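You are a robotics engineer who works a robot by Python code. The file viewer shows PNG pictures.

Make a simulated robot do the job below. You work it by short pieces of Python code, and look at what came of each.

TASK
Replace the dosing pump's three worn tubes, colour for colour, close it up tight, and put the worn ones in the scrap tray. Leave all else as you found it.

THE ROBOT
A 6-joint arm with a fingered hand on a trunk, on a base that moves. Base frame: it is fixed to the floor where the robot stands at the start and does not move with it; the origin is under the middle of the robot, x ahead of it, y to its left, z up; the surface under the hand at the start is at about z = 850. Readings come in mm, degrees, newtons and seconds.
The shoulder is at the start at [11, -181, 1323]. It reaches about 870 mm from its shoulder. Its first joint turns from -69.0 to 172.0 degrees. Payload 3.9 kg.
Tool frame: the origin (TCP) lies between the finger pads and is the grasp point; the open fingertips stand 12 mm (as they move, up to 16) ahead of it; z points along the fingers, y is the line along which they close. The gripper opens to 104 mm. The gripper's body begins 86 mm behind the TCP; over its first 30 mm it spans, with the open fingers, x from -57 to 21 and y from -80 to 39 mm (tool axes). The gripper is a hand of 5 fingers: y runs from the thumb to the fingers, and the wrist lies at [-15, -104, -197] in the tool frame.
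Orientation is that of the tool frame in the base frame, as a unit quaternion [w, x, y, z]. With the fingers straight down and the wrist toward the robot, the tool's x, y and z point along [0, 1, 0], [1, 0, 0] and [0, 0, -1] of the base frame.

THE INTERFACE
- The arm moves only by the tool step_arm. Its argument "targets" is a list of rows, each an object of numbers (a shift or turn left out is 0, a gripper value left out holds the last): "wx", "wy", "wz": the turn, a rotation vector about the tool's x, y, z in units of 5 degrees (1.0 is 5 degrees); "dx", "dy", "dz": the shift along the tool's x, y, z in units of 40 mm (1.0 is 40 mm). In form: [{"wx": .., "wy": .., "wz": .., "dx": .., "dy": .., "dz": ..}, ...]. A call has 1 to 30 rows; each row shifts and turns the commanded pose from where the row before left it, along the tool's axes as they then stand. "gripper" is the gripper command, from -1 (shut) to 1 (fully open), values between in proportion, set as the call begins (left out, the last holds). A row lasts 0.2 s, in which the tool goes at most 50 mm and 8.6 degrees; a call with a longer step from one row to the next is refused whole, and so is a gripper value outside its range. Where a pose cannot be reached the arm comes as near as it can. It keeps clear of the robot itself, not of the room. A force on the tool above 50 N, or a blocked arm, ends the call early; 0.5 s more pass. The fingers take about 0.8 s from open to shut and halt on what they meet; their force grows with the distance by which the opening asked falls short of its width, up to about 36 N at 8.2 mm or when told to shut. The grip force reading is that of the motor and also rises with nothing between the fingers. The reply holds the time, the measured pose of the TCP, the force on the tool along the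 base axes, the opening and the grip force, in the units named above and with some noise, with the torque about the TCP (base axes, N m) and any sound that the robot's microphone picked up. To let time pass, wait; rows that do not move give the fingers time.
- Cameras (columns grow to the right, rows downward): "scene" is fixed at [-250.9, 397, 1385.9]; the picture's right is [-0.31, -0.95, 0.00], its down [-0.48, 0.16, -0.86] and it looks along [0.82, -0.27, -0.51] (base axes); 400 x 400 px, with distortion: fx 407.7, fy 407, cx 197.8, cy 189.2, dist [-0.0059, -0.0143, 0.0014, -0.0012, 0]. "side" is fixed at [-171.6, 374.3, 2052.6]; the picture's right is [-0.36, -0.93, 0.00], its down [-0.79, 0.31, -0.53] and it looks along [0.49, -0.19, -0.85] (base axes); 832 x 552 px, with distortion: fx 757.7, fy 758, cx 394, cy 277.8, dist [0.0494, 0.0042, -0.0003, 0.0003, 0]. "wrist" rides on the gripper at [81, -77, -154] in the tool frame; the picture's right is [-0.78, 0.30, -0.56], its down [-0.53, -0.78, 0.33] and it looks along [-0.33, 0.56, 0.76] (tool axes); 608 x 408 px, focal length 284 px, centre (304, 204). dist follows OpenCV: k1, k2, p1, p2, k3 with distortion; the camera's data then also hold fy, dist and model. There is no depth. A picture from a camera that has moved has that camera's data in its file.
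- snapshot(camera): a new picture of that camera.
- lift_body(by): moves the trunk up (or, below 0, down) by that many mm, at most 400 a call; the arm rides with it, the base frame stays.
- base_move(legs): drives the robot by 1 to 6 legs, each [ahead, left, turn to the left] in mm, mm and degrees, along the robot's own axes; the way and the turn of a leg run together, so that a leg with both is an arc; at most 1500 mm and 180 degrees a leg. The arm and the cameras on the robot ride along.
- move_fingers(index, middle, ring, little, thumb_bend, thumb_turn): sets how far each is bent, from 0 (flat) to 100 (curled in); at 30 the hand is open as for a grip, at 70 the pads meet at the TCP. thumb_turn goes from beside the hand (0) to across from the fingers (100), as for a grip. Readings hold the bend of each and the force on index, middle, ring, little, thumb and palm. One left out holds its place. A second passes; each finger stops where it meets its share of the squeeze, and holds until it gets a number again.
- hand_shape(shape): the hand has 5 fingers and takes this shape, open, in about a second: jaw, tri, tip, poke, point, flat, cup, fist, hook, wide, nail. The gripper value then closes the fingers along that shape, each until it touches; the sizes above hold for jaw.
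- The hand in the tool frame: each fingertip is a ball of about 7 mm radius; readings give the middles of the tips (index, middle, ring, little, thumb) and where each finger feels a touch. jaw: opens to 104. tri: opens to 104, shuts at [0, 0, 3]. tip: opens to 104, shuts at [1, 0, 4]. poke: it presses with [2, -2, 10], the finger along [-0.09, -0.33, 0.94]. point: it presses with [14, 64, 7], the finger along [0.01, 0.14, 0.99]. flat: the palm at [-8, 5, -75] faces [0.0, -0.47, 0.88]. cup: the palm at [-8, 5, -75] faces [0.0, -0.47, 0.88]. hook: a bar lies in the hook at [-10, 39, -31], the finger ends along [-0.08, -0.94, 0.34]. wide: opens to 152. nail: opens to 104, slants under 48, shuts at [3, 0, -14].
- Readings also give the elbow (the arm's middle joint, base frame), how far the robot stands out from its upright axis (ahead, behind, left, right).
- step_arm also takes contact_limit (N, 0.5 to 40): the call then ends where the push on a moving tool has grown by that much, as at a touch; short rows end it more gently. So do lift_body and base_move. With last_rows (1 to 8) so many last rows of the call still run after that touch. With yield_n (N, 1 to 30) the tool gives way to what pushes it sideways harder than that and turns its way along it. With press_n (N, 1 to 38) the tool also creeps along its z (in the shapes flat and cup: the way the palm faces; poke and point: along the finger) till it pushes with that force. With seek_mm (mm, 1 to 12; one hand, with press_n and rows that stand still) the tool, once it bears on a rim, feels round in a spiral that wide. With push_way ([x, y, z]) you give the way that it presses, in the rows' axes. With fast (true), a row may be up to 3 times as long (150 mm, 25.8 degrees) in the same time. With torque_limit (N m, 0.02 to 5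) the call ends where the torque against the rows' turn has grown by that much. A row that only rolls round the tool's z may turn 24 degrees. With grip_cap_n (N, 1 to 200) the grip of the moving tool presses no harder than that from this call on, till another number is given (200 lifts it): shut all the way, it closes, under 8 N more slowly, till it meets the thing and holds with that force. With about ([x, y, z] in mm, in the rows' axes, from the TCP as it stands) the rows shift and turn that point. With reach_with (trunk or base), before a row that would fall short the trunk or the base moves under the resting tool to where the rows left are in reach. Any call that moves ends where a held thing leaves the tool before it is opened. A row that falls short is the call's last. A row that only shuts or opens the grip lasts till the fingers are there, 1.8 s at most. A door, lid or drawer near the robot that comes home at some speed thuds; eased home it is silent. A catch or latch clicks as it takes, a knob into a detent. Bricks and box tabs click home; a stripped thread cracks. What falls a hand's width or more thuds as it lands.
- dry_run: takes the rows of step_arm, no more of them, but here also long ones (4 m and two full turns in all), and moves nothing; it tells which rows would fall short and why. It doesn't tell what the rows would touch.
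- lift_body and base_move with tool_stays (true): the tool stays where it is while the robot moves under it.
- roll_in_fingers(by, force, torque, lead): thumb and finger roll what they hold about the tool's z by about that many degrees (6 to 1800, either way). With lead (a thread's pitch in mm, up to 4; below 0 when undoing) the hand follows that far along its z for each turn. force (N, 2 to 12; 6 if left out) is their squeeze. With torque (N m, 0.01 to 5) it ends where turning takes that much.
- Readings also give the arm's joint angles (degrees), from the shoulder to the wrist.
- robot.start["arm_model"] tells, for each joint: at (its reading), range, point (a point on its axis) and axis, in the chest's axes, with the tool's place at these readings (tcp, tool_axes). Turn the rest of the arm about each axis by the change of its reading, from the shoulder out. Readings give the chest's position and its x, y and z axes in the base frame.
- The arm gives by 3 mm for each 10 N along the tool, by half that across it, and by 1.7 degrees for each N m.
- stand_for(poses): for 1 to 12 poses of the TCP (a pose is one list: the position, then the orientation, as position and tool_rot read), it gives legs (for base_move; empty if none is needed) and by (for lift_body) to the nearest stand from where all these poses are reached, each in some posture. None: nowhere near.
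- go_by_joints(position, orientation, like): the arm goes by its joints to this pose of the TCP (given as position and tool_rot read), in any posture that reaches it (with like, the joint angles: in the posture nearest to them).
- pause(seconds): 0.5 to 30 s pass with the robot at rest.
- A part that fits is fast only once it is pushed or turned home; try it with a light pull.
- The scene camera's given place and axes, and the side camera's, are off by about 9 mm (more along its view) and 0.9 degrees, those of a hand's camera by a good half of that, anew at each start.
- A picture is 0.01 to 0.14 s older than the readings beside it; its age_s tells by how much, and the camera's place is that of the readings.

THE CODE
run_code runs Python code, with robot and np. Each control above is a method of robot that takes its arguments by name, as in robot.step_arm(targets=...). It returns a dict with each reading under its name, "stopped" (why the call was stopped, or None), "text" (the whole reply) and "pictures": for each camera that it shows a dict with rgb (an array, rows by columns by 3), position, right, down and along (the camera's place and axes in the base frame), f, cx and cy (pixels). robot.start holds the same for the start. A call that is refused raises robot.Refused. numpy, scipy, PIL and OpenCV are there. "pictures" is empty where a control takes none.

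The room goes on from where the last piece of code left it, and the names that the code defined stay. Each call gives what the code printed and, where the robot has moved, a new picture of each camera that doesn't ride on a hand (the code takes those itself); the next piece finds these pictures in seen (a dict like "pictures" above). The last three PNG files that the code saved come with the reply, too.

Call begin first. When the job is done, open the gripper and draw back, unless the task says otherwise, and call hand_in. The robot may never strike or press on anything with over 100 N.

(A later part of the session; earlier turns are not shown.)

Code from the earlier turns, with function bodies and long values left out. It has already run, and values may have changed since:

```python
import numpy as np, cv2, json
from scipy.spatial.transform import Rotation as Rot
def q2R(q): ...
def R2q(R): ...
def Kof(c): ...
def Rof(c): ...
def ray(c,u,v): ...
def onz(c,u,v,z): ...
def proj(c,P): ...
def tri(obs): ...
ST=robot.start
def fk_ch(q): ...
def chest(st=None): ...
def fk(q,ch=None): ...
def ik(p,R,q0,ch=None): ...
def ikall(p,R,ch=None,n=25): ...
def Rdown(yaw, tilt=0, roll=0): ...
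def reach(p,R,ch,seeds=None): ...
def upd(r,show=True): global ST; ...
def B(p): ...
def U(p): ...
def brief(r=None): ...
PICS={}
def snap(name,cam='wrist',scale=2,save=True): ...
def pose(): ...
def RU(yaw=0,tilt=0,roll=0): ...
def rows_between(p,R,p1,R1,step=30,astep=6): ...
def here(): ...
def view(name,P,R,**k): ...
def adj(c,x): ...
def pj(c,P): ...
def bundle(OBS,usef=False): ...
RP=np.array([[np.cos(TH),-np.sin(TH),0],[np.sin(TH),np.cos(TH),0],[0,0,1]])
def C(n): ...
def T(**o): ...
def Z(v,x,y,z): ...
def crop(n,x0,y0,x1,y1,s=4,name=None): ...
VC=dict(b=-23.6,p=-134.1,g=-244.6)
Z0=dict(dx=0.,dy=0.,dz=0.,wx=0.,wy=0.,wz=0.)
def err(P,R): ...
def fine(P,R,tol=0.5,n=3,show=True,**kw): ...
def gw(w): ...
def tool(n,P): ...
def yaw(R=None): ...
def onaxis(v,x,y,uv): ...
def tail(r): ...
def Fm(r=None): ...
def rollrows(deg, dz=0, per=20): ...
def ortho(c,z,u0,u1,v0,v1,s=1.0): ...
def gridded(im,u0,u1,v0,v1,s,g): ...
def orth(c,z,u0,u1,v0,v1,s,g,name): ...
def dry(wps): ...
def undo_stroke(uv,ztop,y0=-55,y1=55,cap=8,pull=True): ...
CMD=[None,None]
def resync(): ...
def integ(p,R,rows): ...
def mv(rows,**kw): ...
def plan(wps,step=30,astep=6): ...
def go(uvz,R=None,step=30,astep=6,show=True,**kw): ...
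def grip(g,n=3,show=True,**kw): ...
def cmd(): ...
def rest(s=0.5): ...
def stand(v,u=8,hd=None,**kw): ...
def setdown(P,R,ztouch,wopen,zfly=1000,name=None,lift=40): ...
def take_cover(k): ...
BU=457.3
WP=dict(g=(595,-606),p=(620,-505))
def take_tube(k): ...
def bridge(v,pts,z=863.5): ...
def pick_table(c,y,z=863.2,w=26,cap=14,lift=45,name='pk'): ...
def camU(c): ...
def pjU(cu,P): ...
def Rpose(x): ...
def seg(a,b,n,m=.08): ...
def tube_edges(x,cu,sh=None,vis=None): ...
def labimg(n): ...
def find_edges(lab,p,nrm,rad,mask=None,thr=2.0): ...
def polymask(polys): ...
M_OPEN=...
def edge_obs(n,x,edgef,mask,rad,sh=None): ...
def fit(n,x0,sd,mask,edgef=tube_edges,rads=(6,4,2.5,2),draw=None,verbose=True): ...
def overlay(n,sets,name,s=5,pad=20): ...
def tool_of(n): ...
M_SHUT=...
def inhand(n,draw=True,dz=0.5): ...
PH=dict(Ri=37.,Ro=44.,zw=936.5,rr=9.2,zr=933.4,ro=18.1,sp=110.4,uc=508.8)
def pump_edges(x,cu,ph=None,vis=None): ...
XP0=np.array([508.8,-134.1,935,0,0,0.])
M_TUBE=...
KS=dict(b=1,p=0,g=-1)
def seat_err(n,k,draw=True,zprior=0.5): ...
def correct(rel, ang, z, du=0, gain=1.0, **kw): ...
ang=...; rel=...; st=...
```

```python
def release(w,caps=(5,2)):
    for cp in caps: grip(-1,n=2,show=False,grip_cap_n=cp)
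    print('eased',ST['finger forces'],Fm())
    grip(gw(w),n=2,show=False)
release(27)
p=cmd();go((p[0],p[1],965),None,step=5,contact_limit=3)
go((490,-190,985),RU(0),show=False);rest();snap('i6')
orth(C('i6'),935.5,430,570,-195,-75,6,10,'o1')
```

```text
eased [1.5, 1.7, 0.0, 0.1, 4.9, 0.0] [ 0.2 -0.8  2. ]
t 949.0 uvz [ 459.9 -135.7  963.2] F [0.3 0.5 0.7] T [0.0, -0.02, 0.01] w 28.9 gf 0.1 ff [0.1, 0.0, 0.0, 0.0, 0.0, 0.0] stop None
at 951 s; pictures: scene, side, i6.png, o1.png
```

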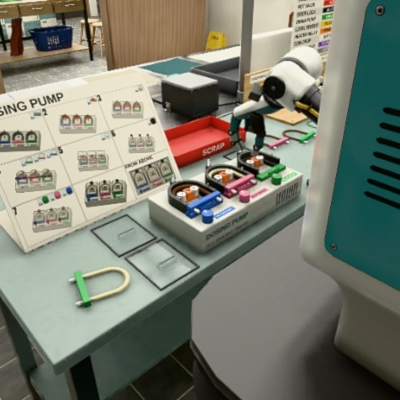

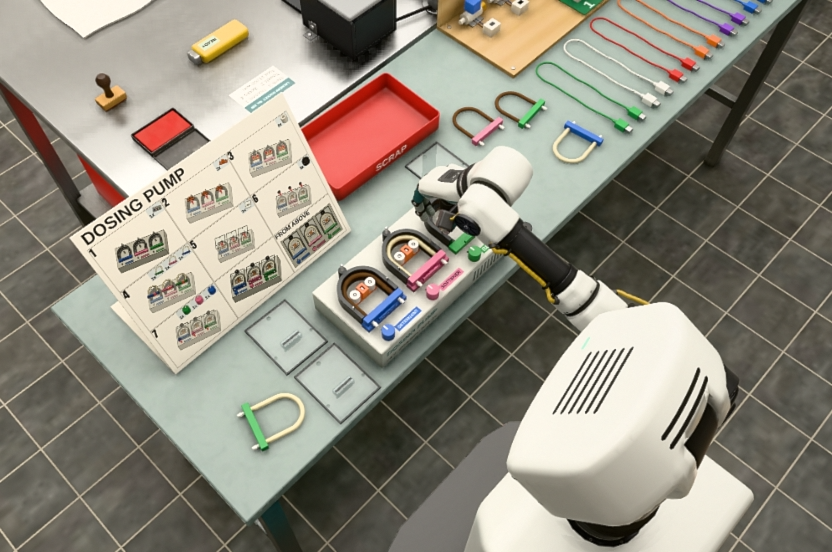

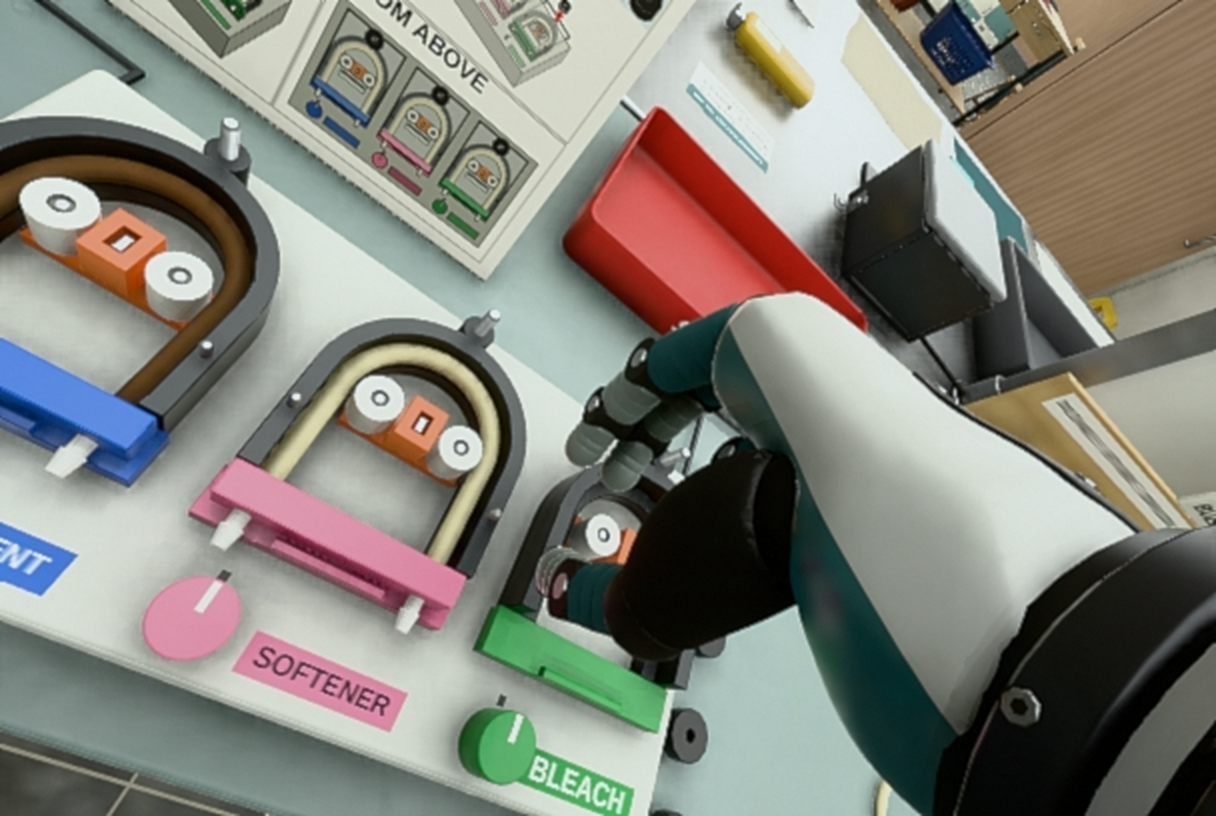

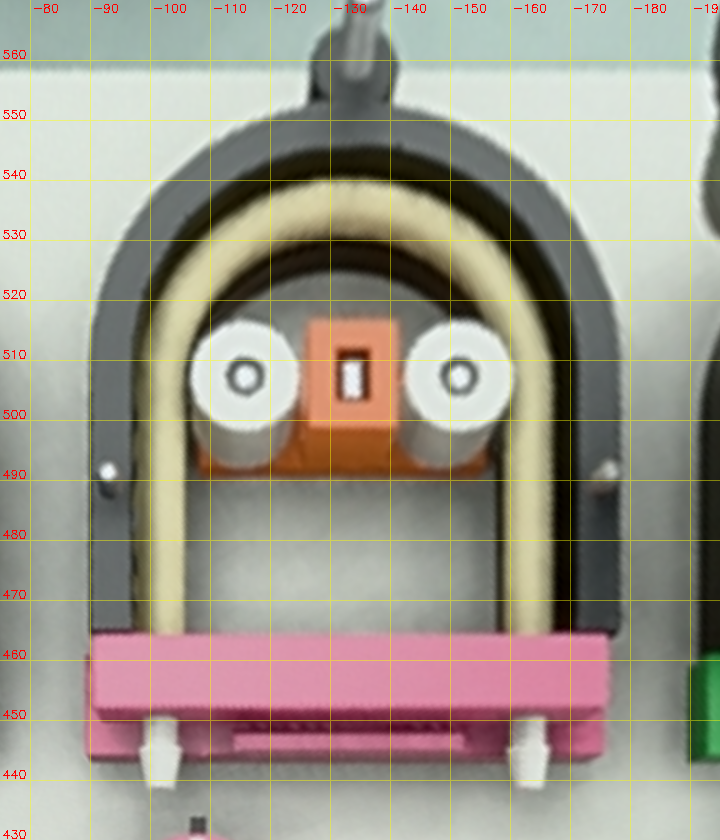

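```python
def lying(n,k,mask=None):
    mask=M_OPEN if mask is None else mask
    xp=fit(n,XP0,(1.2,1.2,1.0,.2,.2,.2),mask,edgef=pump_edges,rads=(3,2,1.5),verbose=False)
    xt=fit(n,(xp[0]-51,xp[1]+KS[k]*PH['sp'],xp[2]+.5,0,0,0),(2,2,2,1,2,1),mask,rads=(3,2,1.5),verbose=False,edgef=top_edges)
    print(n,k,'tube-seat',(xt[:3]-xp[:3]-[-51,KS[k]*PH['sp'],.5]).round(2).tolist(),(xt[3:]-xp[3:]).round(2).tolist())
def top_edges(x,cu,sh=None,vis=None): return tube_edges(x,cu,sh,(False,)*4)
lying('i6','p');lying('h1','g');lying('wp2','b',M_TUBE);lying('cvg2','p',M_TUBE)
def press(P,F=6,z0=953,z1=940):
    go((P[0],P[1],max(z0+8,min(cmd()[2],975))),RU(0),show=False)
    go((P[0],P[1],z0),RU(0),step=8,contact_limit=3,show=False)
    go((P[0],P[1],z1),RU(0),step=.7,contact_limit=2,show=False);rest();out=[(here()[2].round(1),Fm()[2].round(1))]
    for i in range(8):
        if Fm()[2]>F: break
        mv([dict(dz=.7/40)]+[dict(Z0)]*3);out.append((here()[2].round(1),Fm()[2].round(1)))
    c=snap('tmp',save=False);zc=c['position'][2]-154.1
    print(P,[(float(a),float(b)) for a,b in out],'cam z',round(zc,1))
    p=cmd();go((p[0],p[1],z0+12),None,step=6,show=False)
grip(-1,grip_cap_n=8,n=2)
press((457.8,VC['p']))
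press((457.8,VC['b']))
```

```text
i6 p tube-seat [0.58, 0.94, 0.71] [-0.14, 0.34, -0.54]
h1 g tube-seat [-0.02, 0.23, -0.49] [-0.09, -0.4, -0.49]
wp2 b tube-seat [0.02, -0.62, 0.74] [0.48, 0.22, 0.67]
cvg2 p tube-seat [0.12, 0.02, -0.27] [0.03, -0.33, -0.19]
t 952.6 uvz [ 487.6 -191.2  984.8] F [ 0.1 -0.7  0.6] T [-0.0, -0.01, 0.02] w 0.1 gf 8.5 ff [0.0, 0.0, 0.0, 0.0, 0.0, 0.1] stop None
  tips [[9.6, 3.4, 3.0], [-9.4, 2.3, 3.3], [-25.5, -7.6, -58.7], [-36.5, -7.9, -65.4], [0.5, -4.6, 2.7]] None
(457.8, -134.1) [(946.4, 0.6), (946.4, 1.1), (945.5, 2.9), (945.7, 4.4), (945.5, 4.6), (947.5, 6.3)] cam z 946.5
(457.8, -23.6) [(948.2, 1.8), (948.1, 5.0), (948.1, 5.0), (947.8, 6.0), (947.8, 6.1)] cam z 948.1
at 978 s; pictures: scene, side
```

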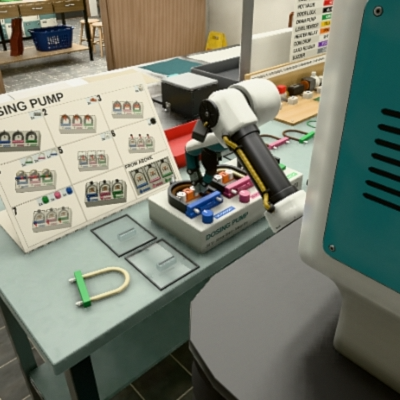

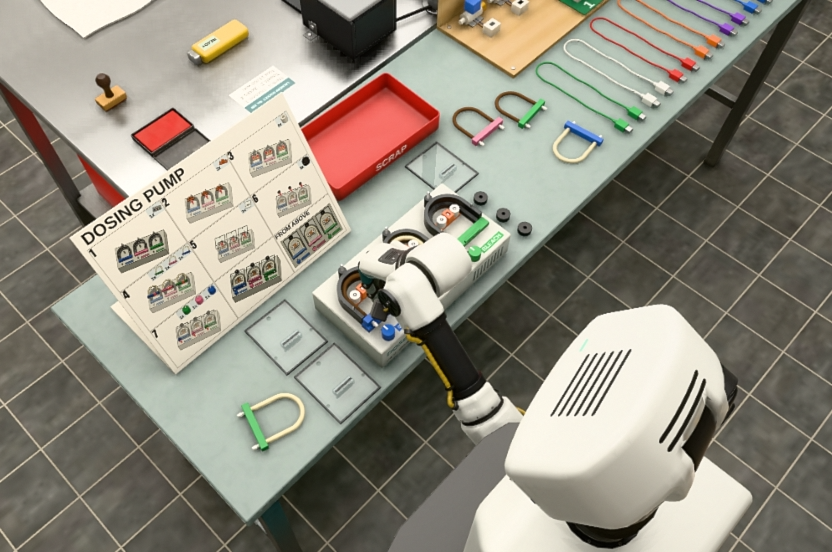

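```python
go((480,-40,990),RU(0),show=False)
stand(270)
ok=take_tube('b')
if ok:
    stand(-200)
    WP['b']=(470,-472)
    d=dry([((*WP['b'],985),RU(0)),((*WP['b'],860),RU(0))]);print(d)
```

```text
base [  8.  272.9   0. ] 0.3 tcp [481.8  64.3 990.3] 0.1 None
t 990.6 uvz [457.6 -23.9 937.1] F [1.1 0.8 1. ] T [0.0, 0.0, -0.01] w 6.1 gf 13.9 ff [8.1, 5.6, 0.1, 0.1, 13.2, 0.0] stop None
  tips [[9.0, 8.9, 5.4], [-8.6, 8.5, 4.1], [-24.8, -6.7, -62.6], [-36.3, -6.9, -67.3], [-0.3, -12.8, 2.7]] [[8.9, 5.4, 5.4], [-9.8, 5.6, 4.3], None, None, [0.2, -8.2, 2.6]]
t 997.1 uvz [466.9 -25.5 999.7] F [-0.3 -1.1  0.7] T [-0.0, 0.02, 0.02] w 5.8 gf 14.0 ff [7.4, 6.2, 0.0, 0.1, 13.6, 0.0] stop None
base [   6.7 -186.7    0. ] 0.4 tcp [ 468.4 -485.3 1000.9] -0.0 None
every row is in reach
at 1002 s; pictures: scene, side, wb2.png
```

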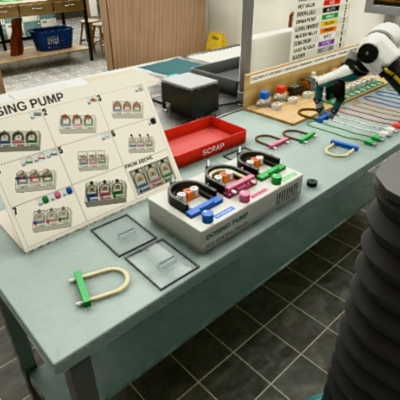

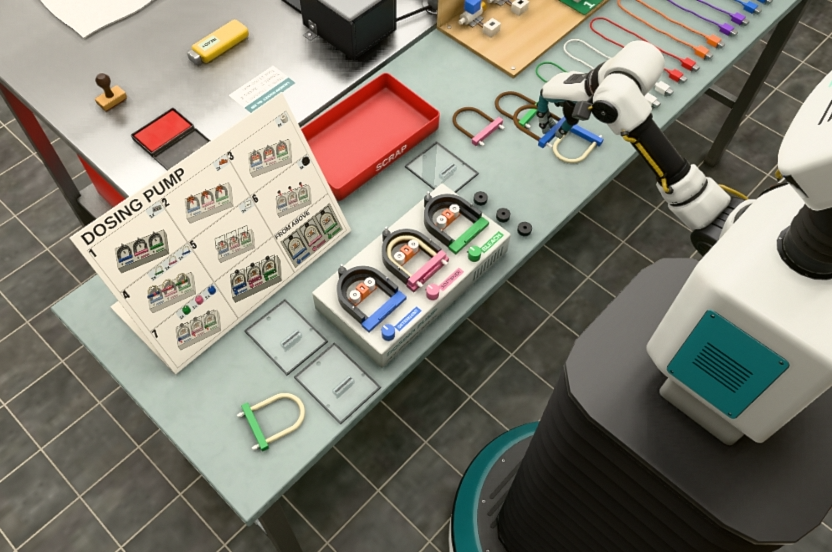

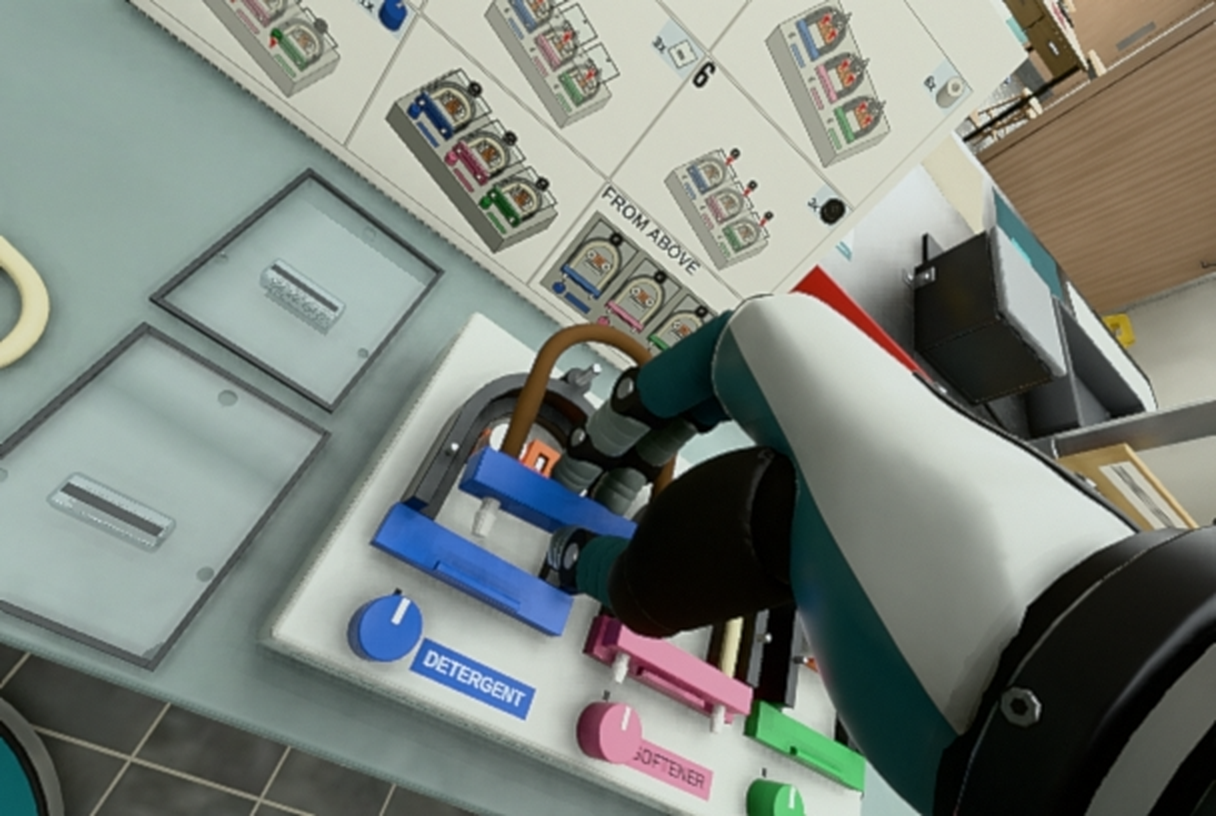

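```python
def setdown(P,R,ztouch,wopen,zfly=1000,name=None,lift=40):
    go((P[0],P[1],zfly),R,step=20,show=False)
    if ST['stopped']: brief();return False
    go((P[0],P[1],ztouch+10),R,step=15,contact_limit=4,show=False)
    if ST['stopped']: brief();return False
    go((P[0],P[1],ztouch-8),R,step=0.9,contact_limit=1.8,show=False);rest()
    for i in range(4):
        if Fm()[2]>0.9: break
        mv([dict(dz=0.8/40)]+[dict(Z0)]*3)
    print('down at',here(),Fm())
    if abs(here()[2]-ztouch)>5: print('unexpected height');return False
    release(wopen)
    p=cmd();go((p[0],p[1],p[2]+lift),R,step=10,contact_limit=4,show=False);rest()
    if name: snap(name)
    return True
ok=setdown(WP['b'],RU(0),863.5,27,zfly=985,name='b1',lift=60)
if ok:
    go((480,-490,950),RU(0),show=False)
    stand(-330)
    print(dry([((480,-640,930),RU(45)),((478,-640,920),RU(96)),((478,-640,860),RU(96))]))
```

```text
down at [ 470.5 -471.1  864.1] [-0.1 -0.2  1.1]
eased [2.2, 1.1, 0.0, 0.0, 3.4, 0.0] [ 0.1 -0.2  1.4]
base [  12. -333.    0.] 0.3 tcp [ 480.6 -634.4  949.2] -0.0 None
every row is in reach
at 1021 s; pictures: scene, side, b1.png
```

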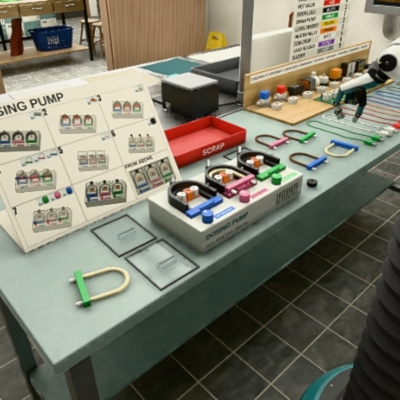

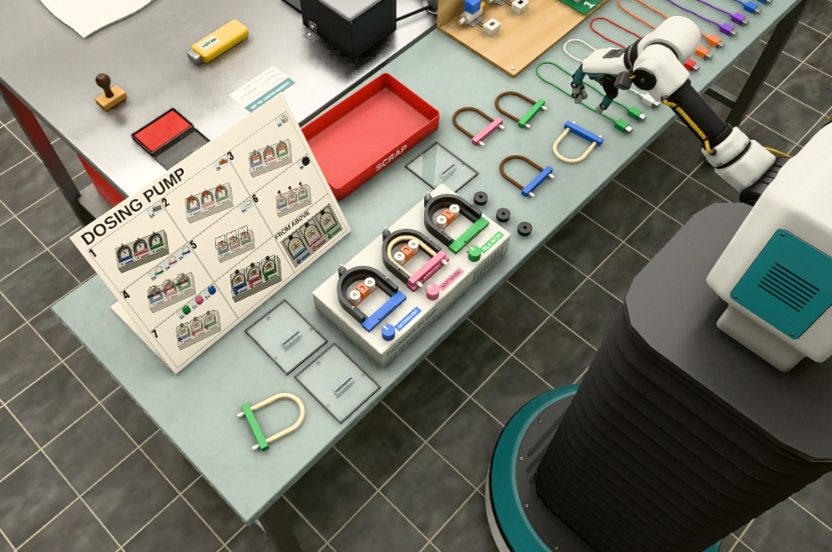

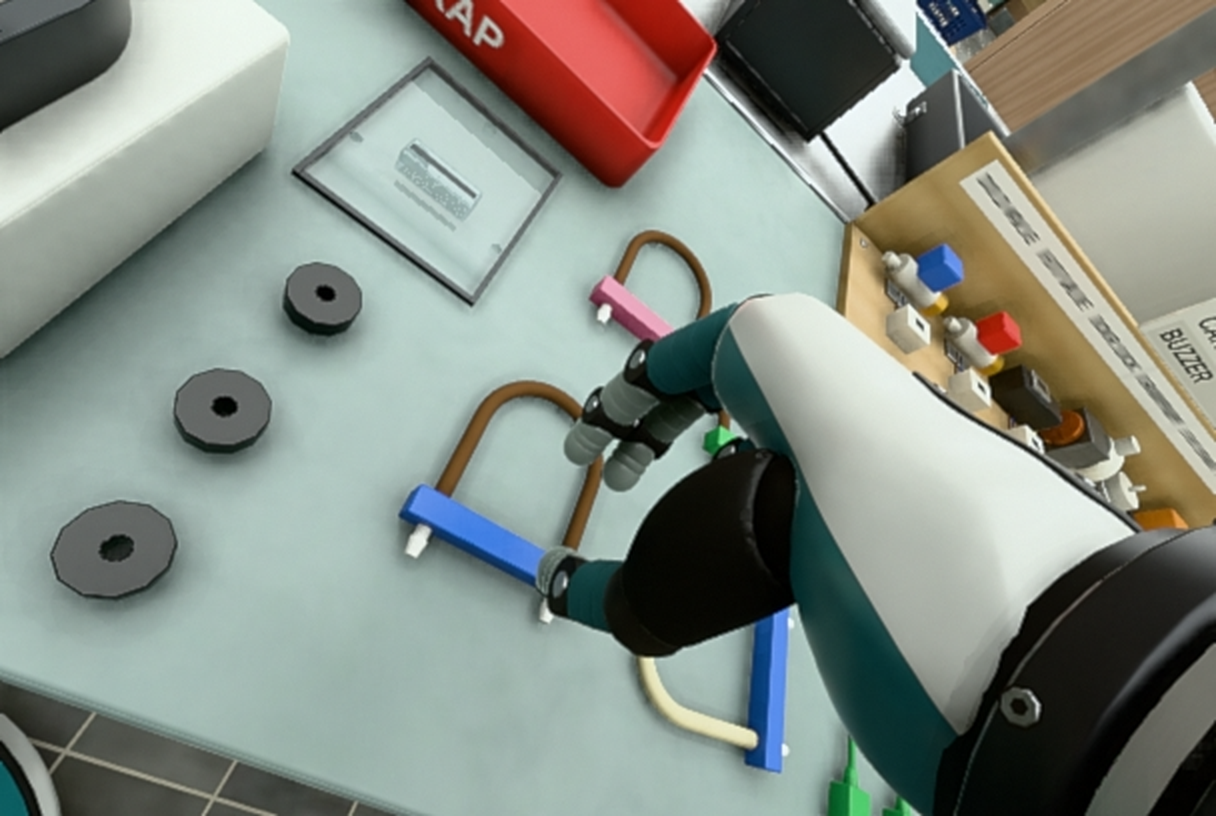

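```python
go((485,-645,930),RU(45),show=False)
go((495,-650,915),RU(96),show=False);rest();snap('b2')
x=fit('b2',(477.8,-640,863.8,96.2,0,0),(4,4,.5,3,.3,.3),M_OPEN,draw='fb2')
if np.hypot(x[0]-477.8,x[1]+640)<4:
    c=(np.array(x[:2])+[477.8,-640])/2
    ok=pick_table(c,x[3],z=863.3,name='b3',lift=60)
```

```text
b2 fit [478.49, -637.16, 863.98, 96.39, -0.28, 0.05] n 171 med 0.06 sd [0.13, 0.16, 0.33, 0.16, 0.15, 0.24]
t 1033.6 uvz [ 480.  -638.1  863.3] F [-0.1 -0.3 -0.1] T [0.03, 0.03, 0.0] w 6.4 gf 13.8 ff [7.3, 6.0, 0.1, 0.0, 13.2, 0.1] stop None
  tips [[9.3, 8.8, 4.4], [-9.5, 9.6, 3.8], [-24.8, -7.3, -63.2], [-35.7, -6.9, -67.5], [-0.3, -13.5, 3.6]] [[8.1, 5.3, 3.9], [-8.9, 5.4, 3.9], None, None, [0.0, -7.5, 3.1]]
t 1036.5 uvz [ 478.  -638.9  922.5] F [ 0.6  0.1 -0.6] T [-0.02, 0.03, 0.02] w 4.8 gf 14.2 ff [7.9, 6.1, 0.0, 0.0, 13.9, 0.0] stop None
at 1037 s; pictures: scene, side, fb2.png, b31.png, b32.png
```

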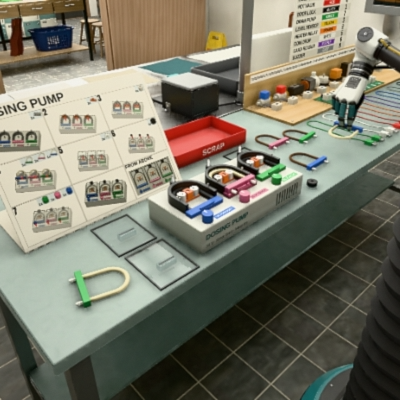

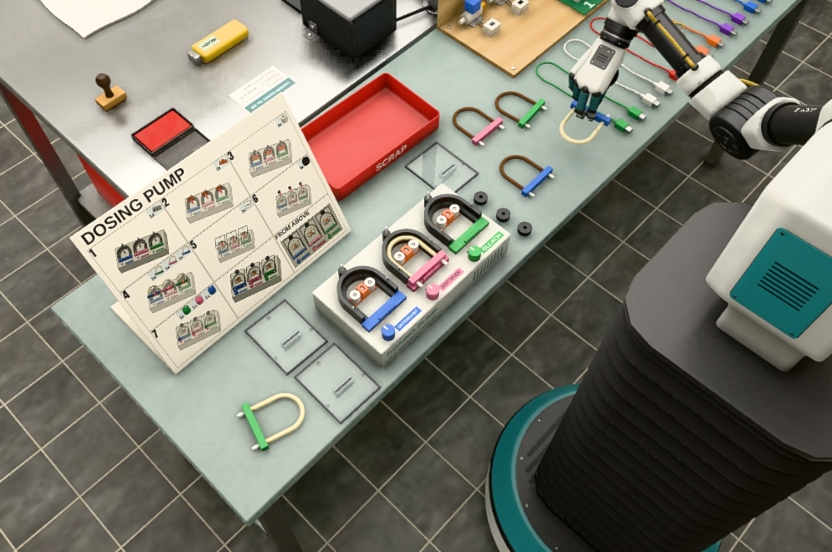

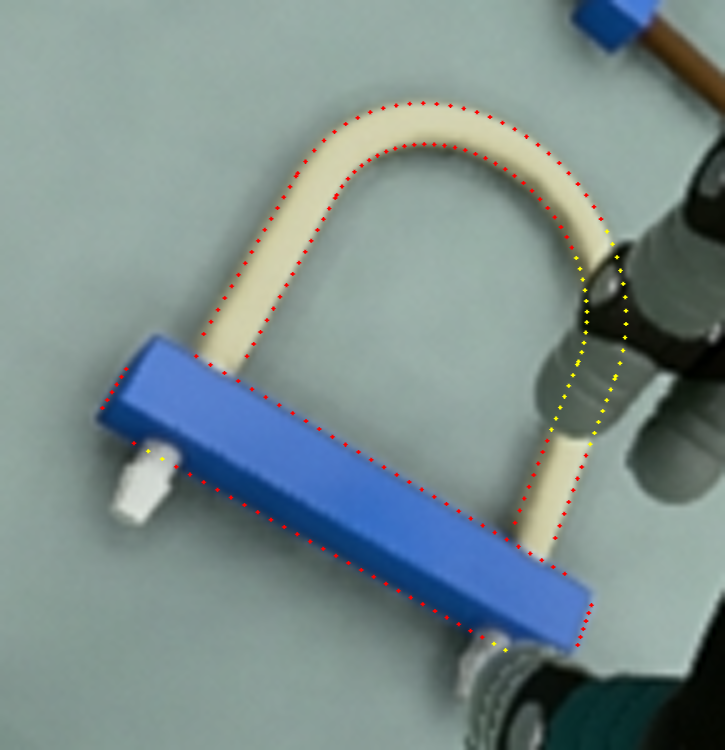

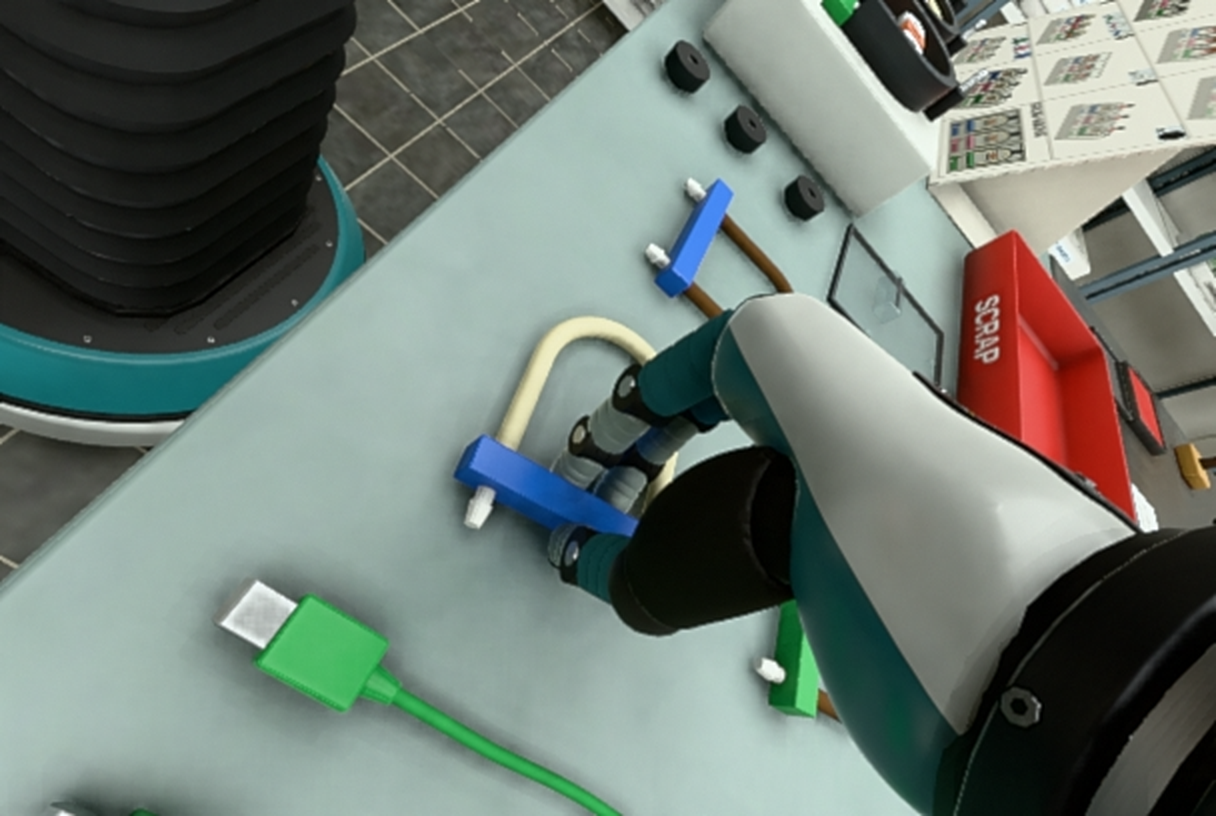

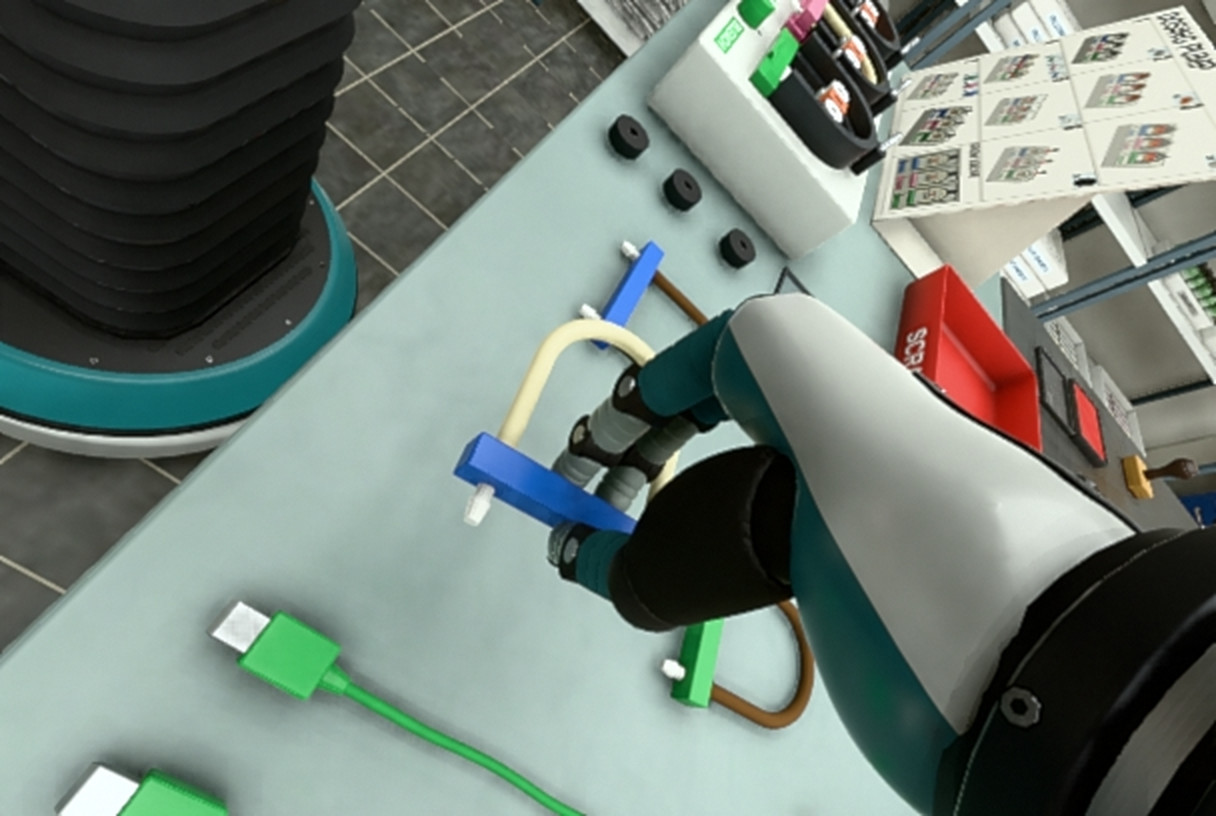

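```python
go((485,-635,950),RU(45),step=15,show=False)
go((490,-630,1000),RU(0),step=15,show=False)
stand(270)
go((BU+1,VC['b'],985),RU(-1),step=15,show=False)
go((BU+1,VC['b'],958),RU(-1),step=5,contact_limit=3);rest();snap('i1')
rel,ang=seat_err('i1','b')
```

```text
base [  3.6 270.3   0. ] 0.4 tcp [ 485.6  -26.  1001.2] 0.2 None
t 1048.7 uvz [458.3 -23.8 956.4] F [-0.2  0.3  0. ] T [-0.03, 0.0, 0.03] w 5.0 gf 14.0 ff [7.6, 6.4, 0.0, 0.0, 14.1, 0.1] stop None
i1 tube-seat [-0.64, 3.3, 22.68] ypr [1.61, 1.43, -1.63] | pump [-0.1 -1.2  0.9 -0.1 -0.   0. ] tube-tcp [0.1 2.7 1.2]
at 1049 s; pictures: scene, side, i1.png, fi1.png
```

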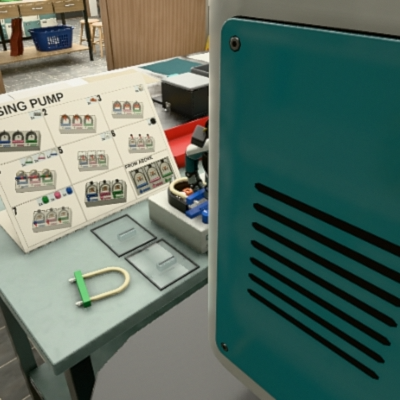

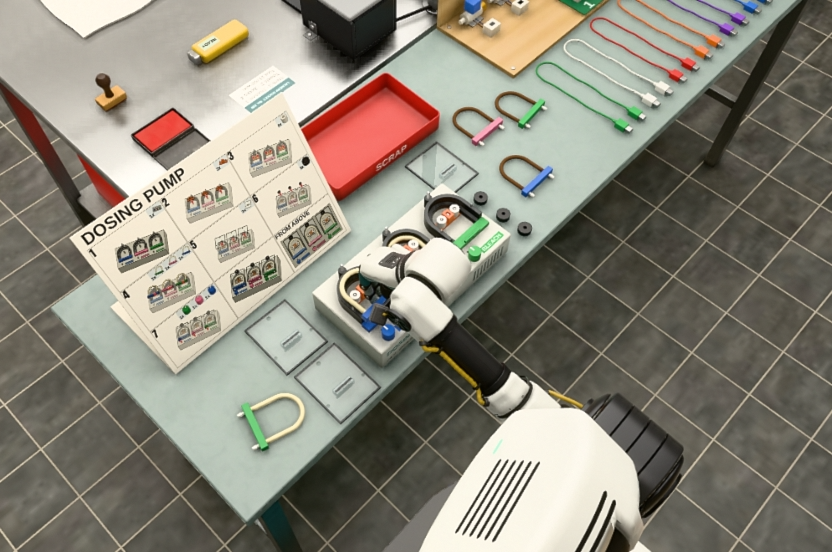

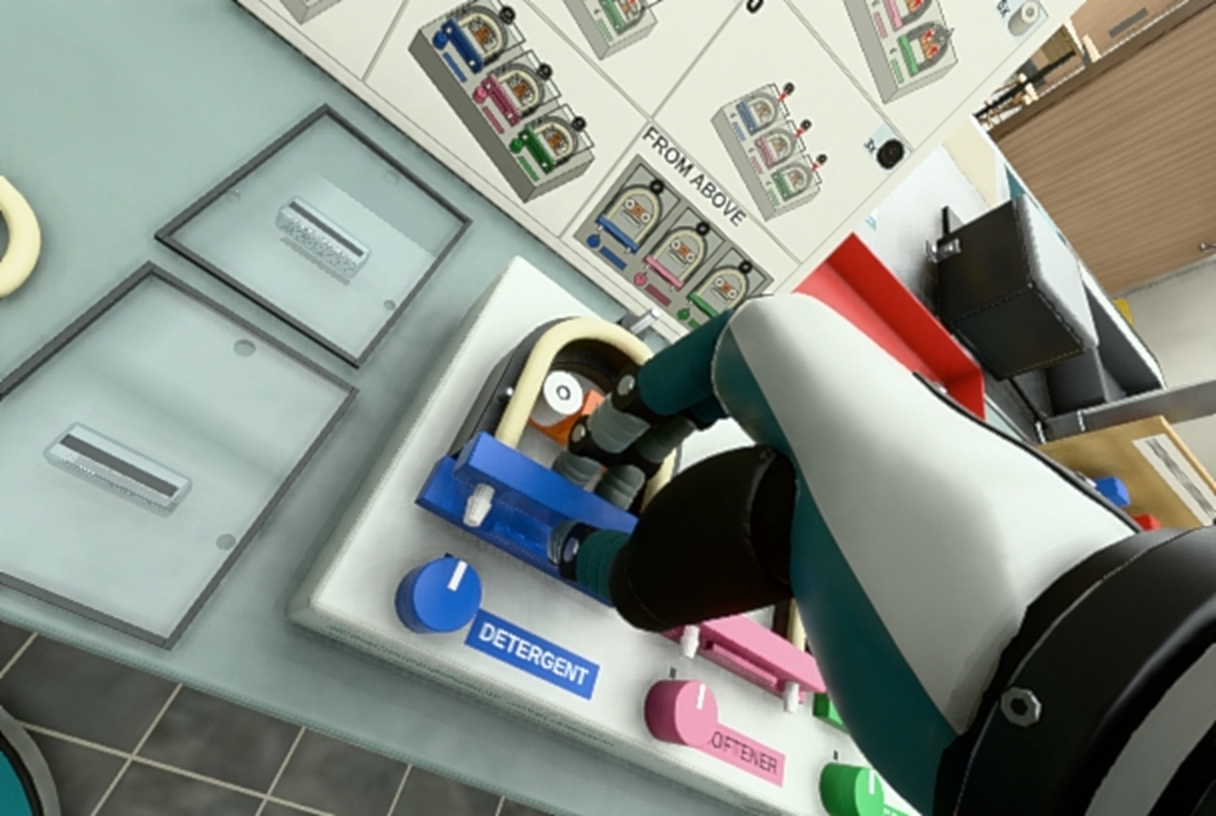

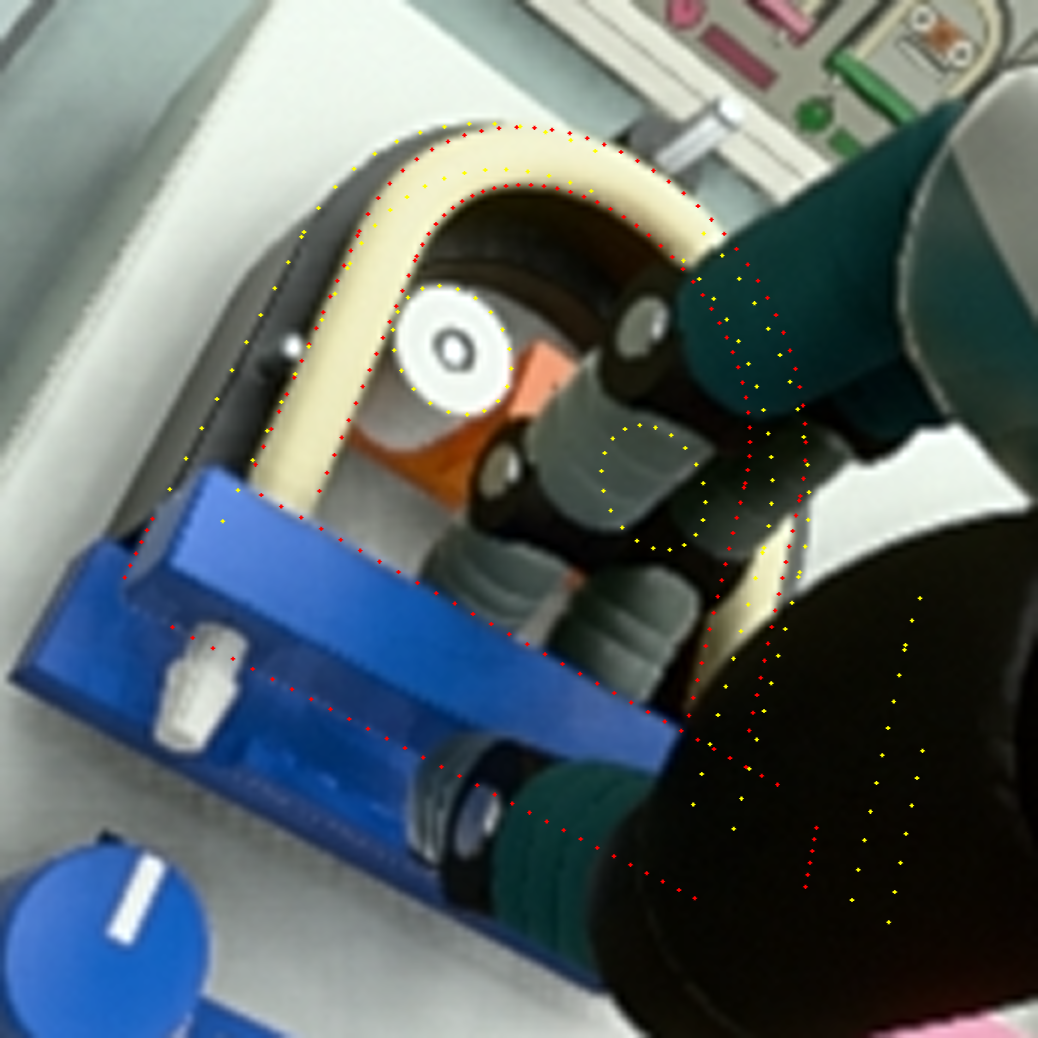

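```python
def insert_tube(k,rel,ang):
    correct(rel,ang*[1,.6,.4],18,du=-0.4,step=2,contact_limit=3);rest();snap('i2',save=False)
    rel,ang=seat_err('i2',k,draw=False)
    if abs(rel[1])>1.2 or abs(ang[0])>1 or abs(rel[0]+.4)>1.2:
        correct(rel,ang*[.8,0,0],16,du=-0.4,step=2,contact_limit=3);rest();snap('i2',save=False)
        rel,ang=seat_err('i2',k,draw=False)
    for z,du,cl in[(10,-.4,2.5),(5,-.1,2.5),(-2.5,0,3)]:
        correct(rel*[.7,.7,1],ang*[.6 if z==10 else 0,0,0],z,du=du,step=.8,contact_limit=cl);st=ST['stopped'];rest();print(here(),Fm(),bool(st));snap('i3',save=False)
        rel,ang=seat_err('i3',k,draw=True)
        if st: break
    return rel,ang
rel,ang=insert_tube('b',rel,ang)
```

```text
i2 tube-seat [0.55, 0.4, 18.3] ypr [-0.56, 0.9, -0.81] | pump [ 0.1 -0.1  0.7 -0.2 -0.   0. ] tube-tcp [0.5 2.9 1. ]
[457.1 -26.1 943.8] [ 0.   0.1 -0.1] False
i3 tube-seat [-0.71, 0.88, 9.29] ypr [-0.78, 0.63, -0.57] | pump [ 0.3 -2.5  0.8  0.1 -0.   0.1] tube-tcp [0.8 2.5 0.9]
[458.  -25.6 939.7] [-0.2 -0.2 -0.6] False
i3 tube-seat [0.43, -1.09, 4.57] ypr [1.07, 0.7, 0.67] | pump [ 1.1 -2.3  1.1  0.1 -0.   0.1] tube-tcp [ 0.7 -0.2  0.8]
[457.  -26.9 937.9] [-0.2 -0.2  2.1] True
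i3 tube-seat [0.89, -2.33, 1.7] ypr [1.31, 0.97, 1.63] | pump [ 0.4 -1.2  1.   0.  -0.   0.1] tube-tcp [ 1.  -0.6  0.8]
at 1058 s; pictures: scene, side, fi3.png
```

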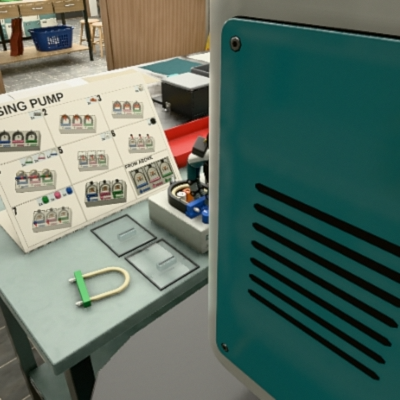

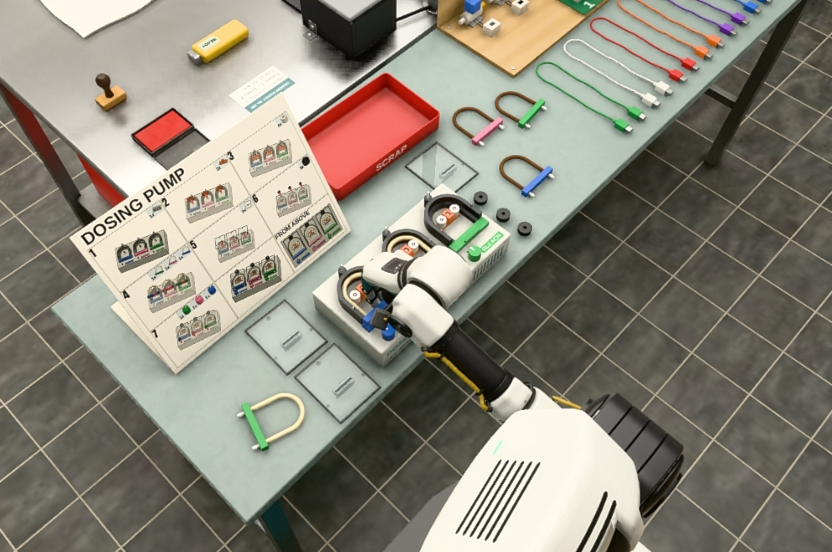

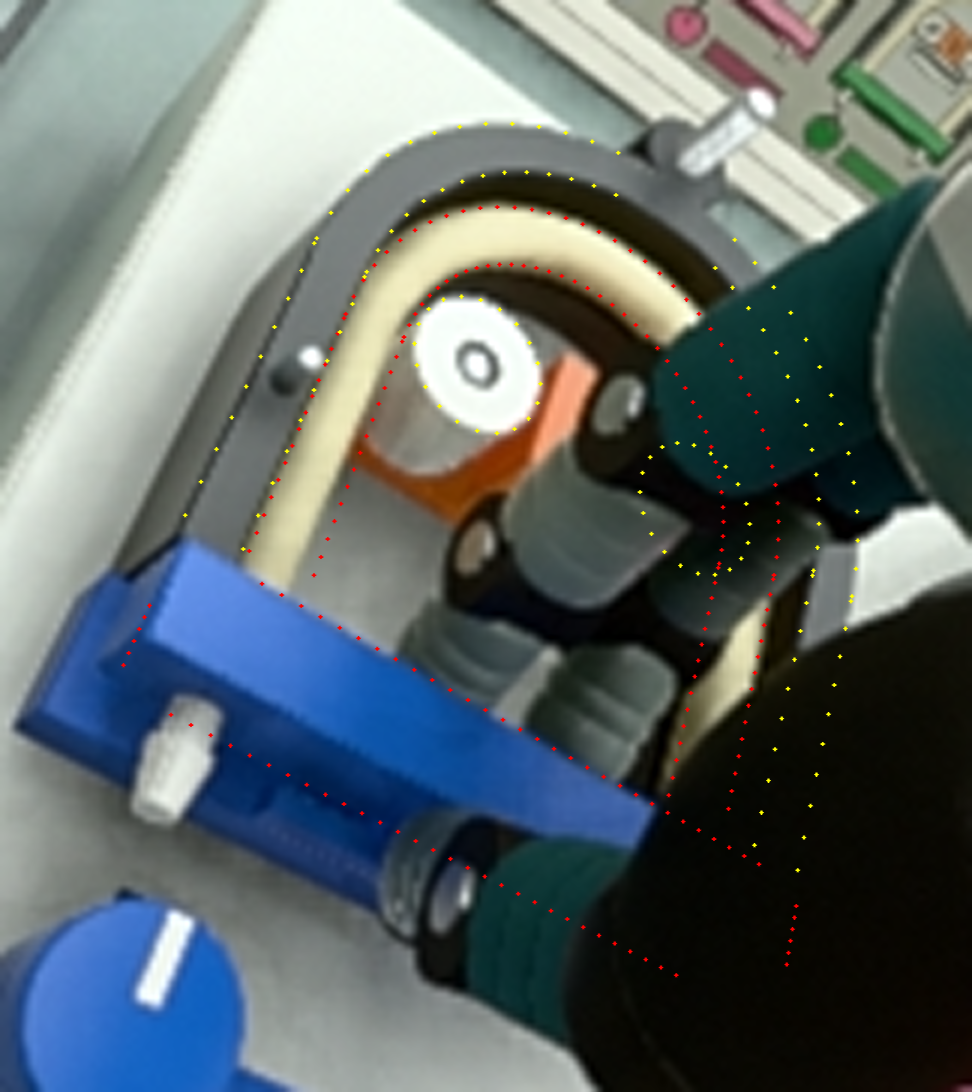

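```python
release(27)
p=cmd();go((p[0],p[1],965),None,step=5,contact_limit=3)
go((p[0],p[1],968),RU(0),show=False)
grip(-1,grip_cap_n=8,n=2,show=False)
press((457.8,VC['b']))
go((470,-60,985),RU(0),show=False);grip(gw(30),n=1,show=False)
go((490,-80,985),RU(0),show=False);rest();snap('i7')
lying('i7','b')
orth(C('i7'),935.5,430,570,-85,35,6,10,'o1')
```

```text
eased [2.3, 1.6, 0.0, 0.0, 5.3, 0.0] [ 0.1 -0.2  1. ]
t 1063.1 uvz [458.  -28.1 963.1] F [ 0.1 -0.   0.6] T [0.02, -0.03, 0.02] w 29.1 gf 0.1 ff [0.0, 0.0, 0.0, 0.1, 0.1, 0.0] stop None
(457.8, -23.6) [(947.3, 0.4), (947.3, 1.6), (947.1, 2.2), (947.1, 3.0), (947.1, 4.5), (947.1, 5.8), (947.1, 6.3)] cam z 947.0
i7 b tube-seat [0.48, 0.37, -0.81] [-0.45, -0.3, -0.16]
at 1081 s; pictures: scene, side, i7.png, o1.png
```

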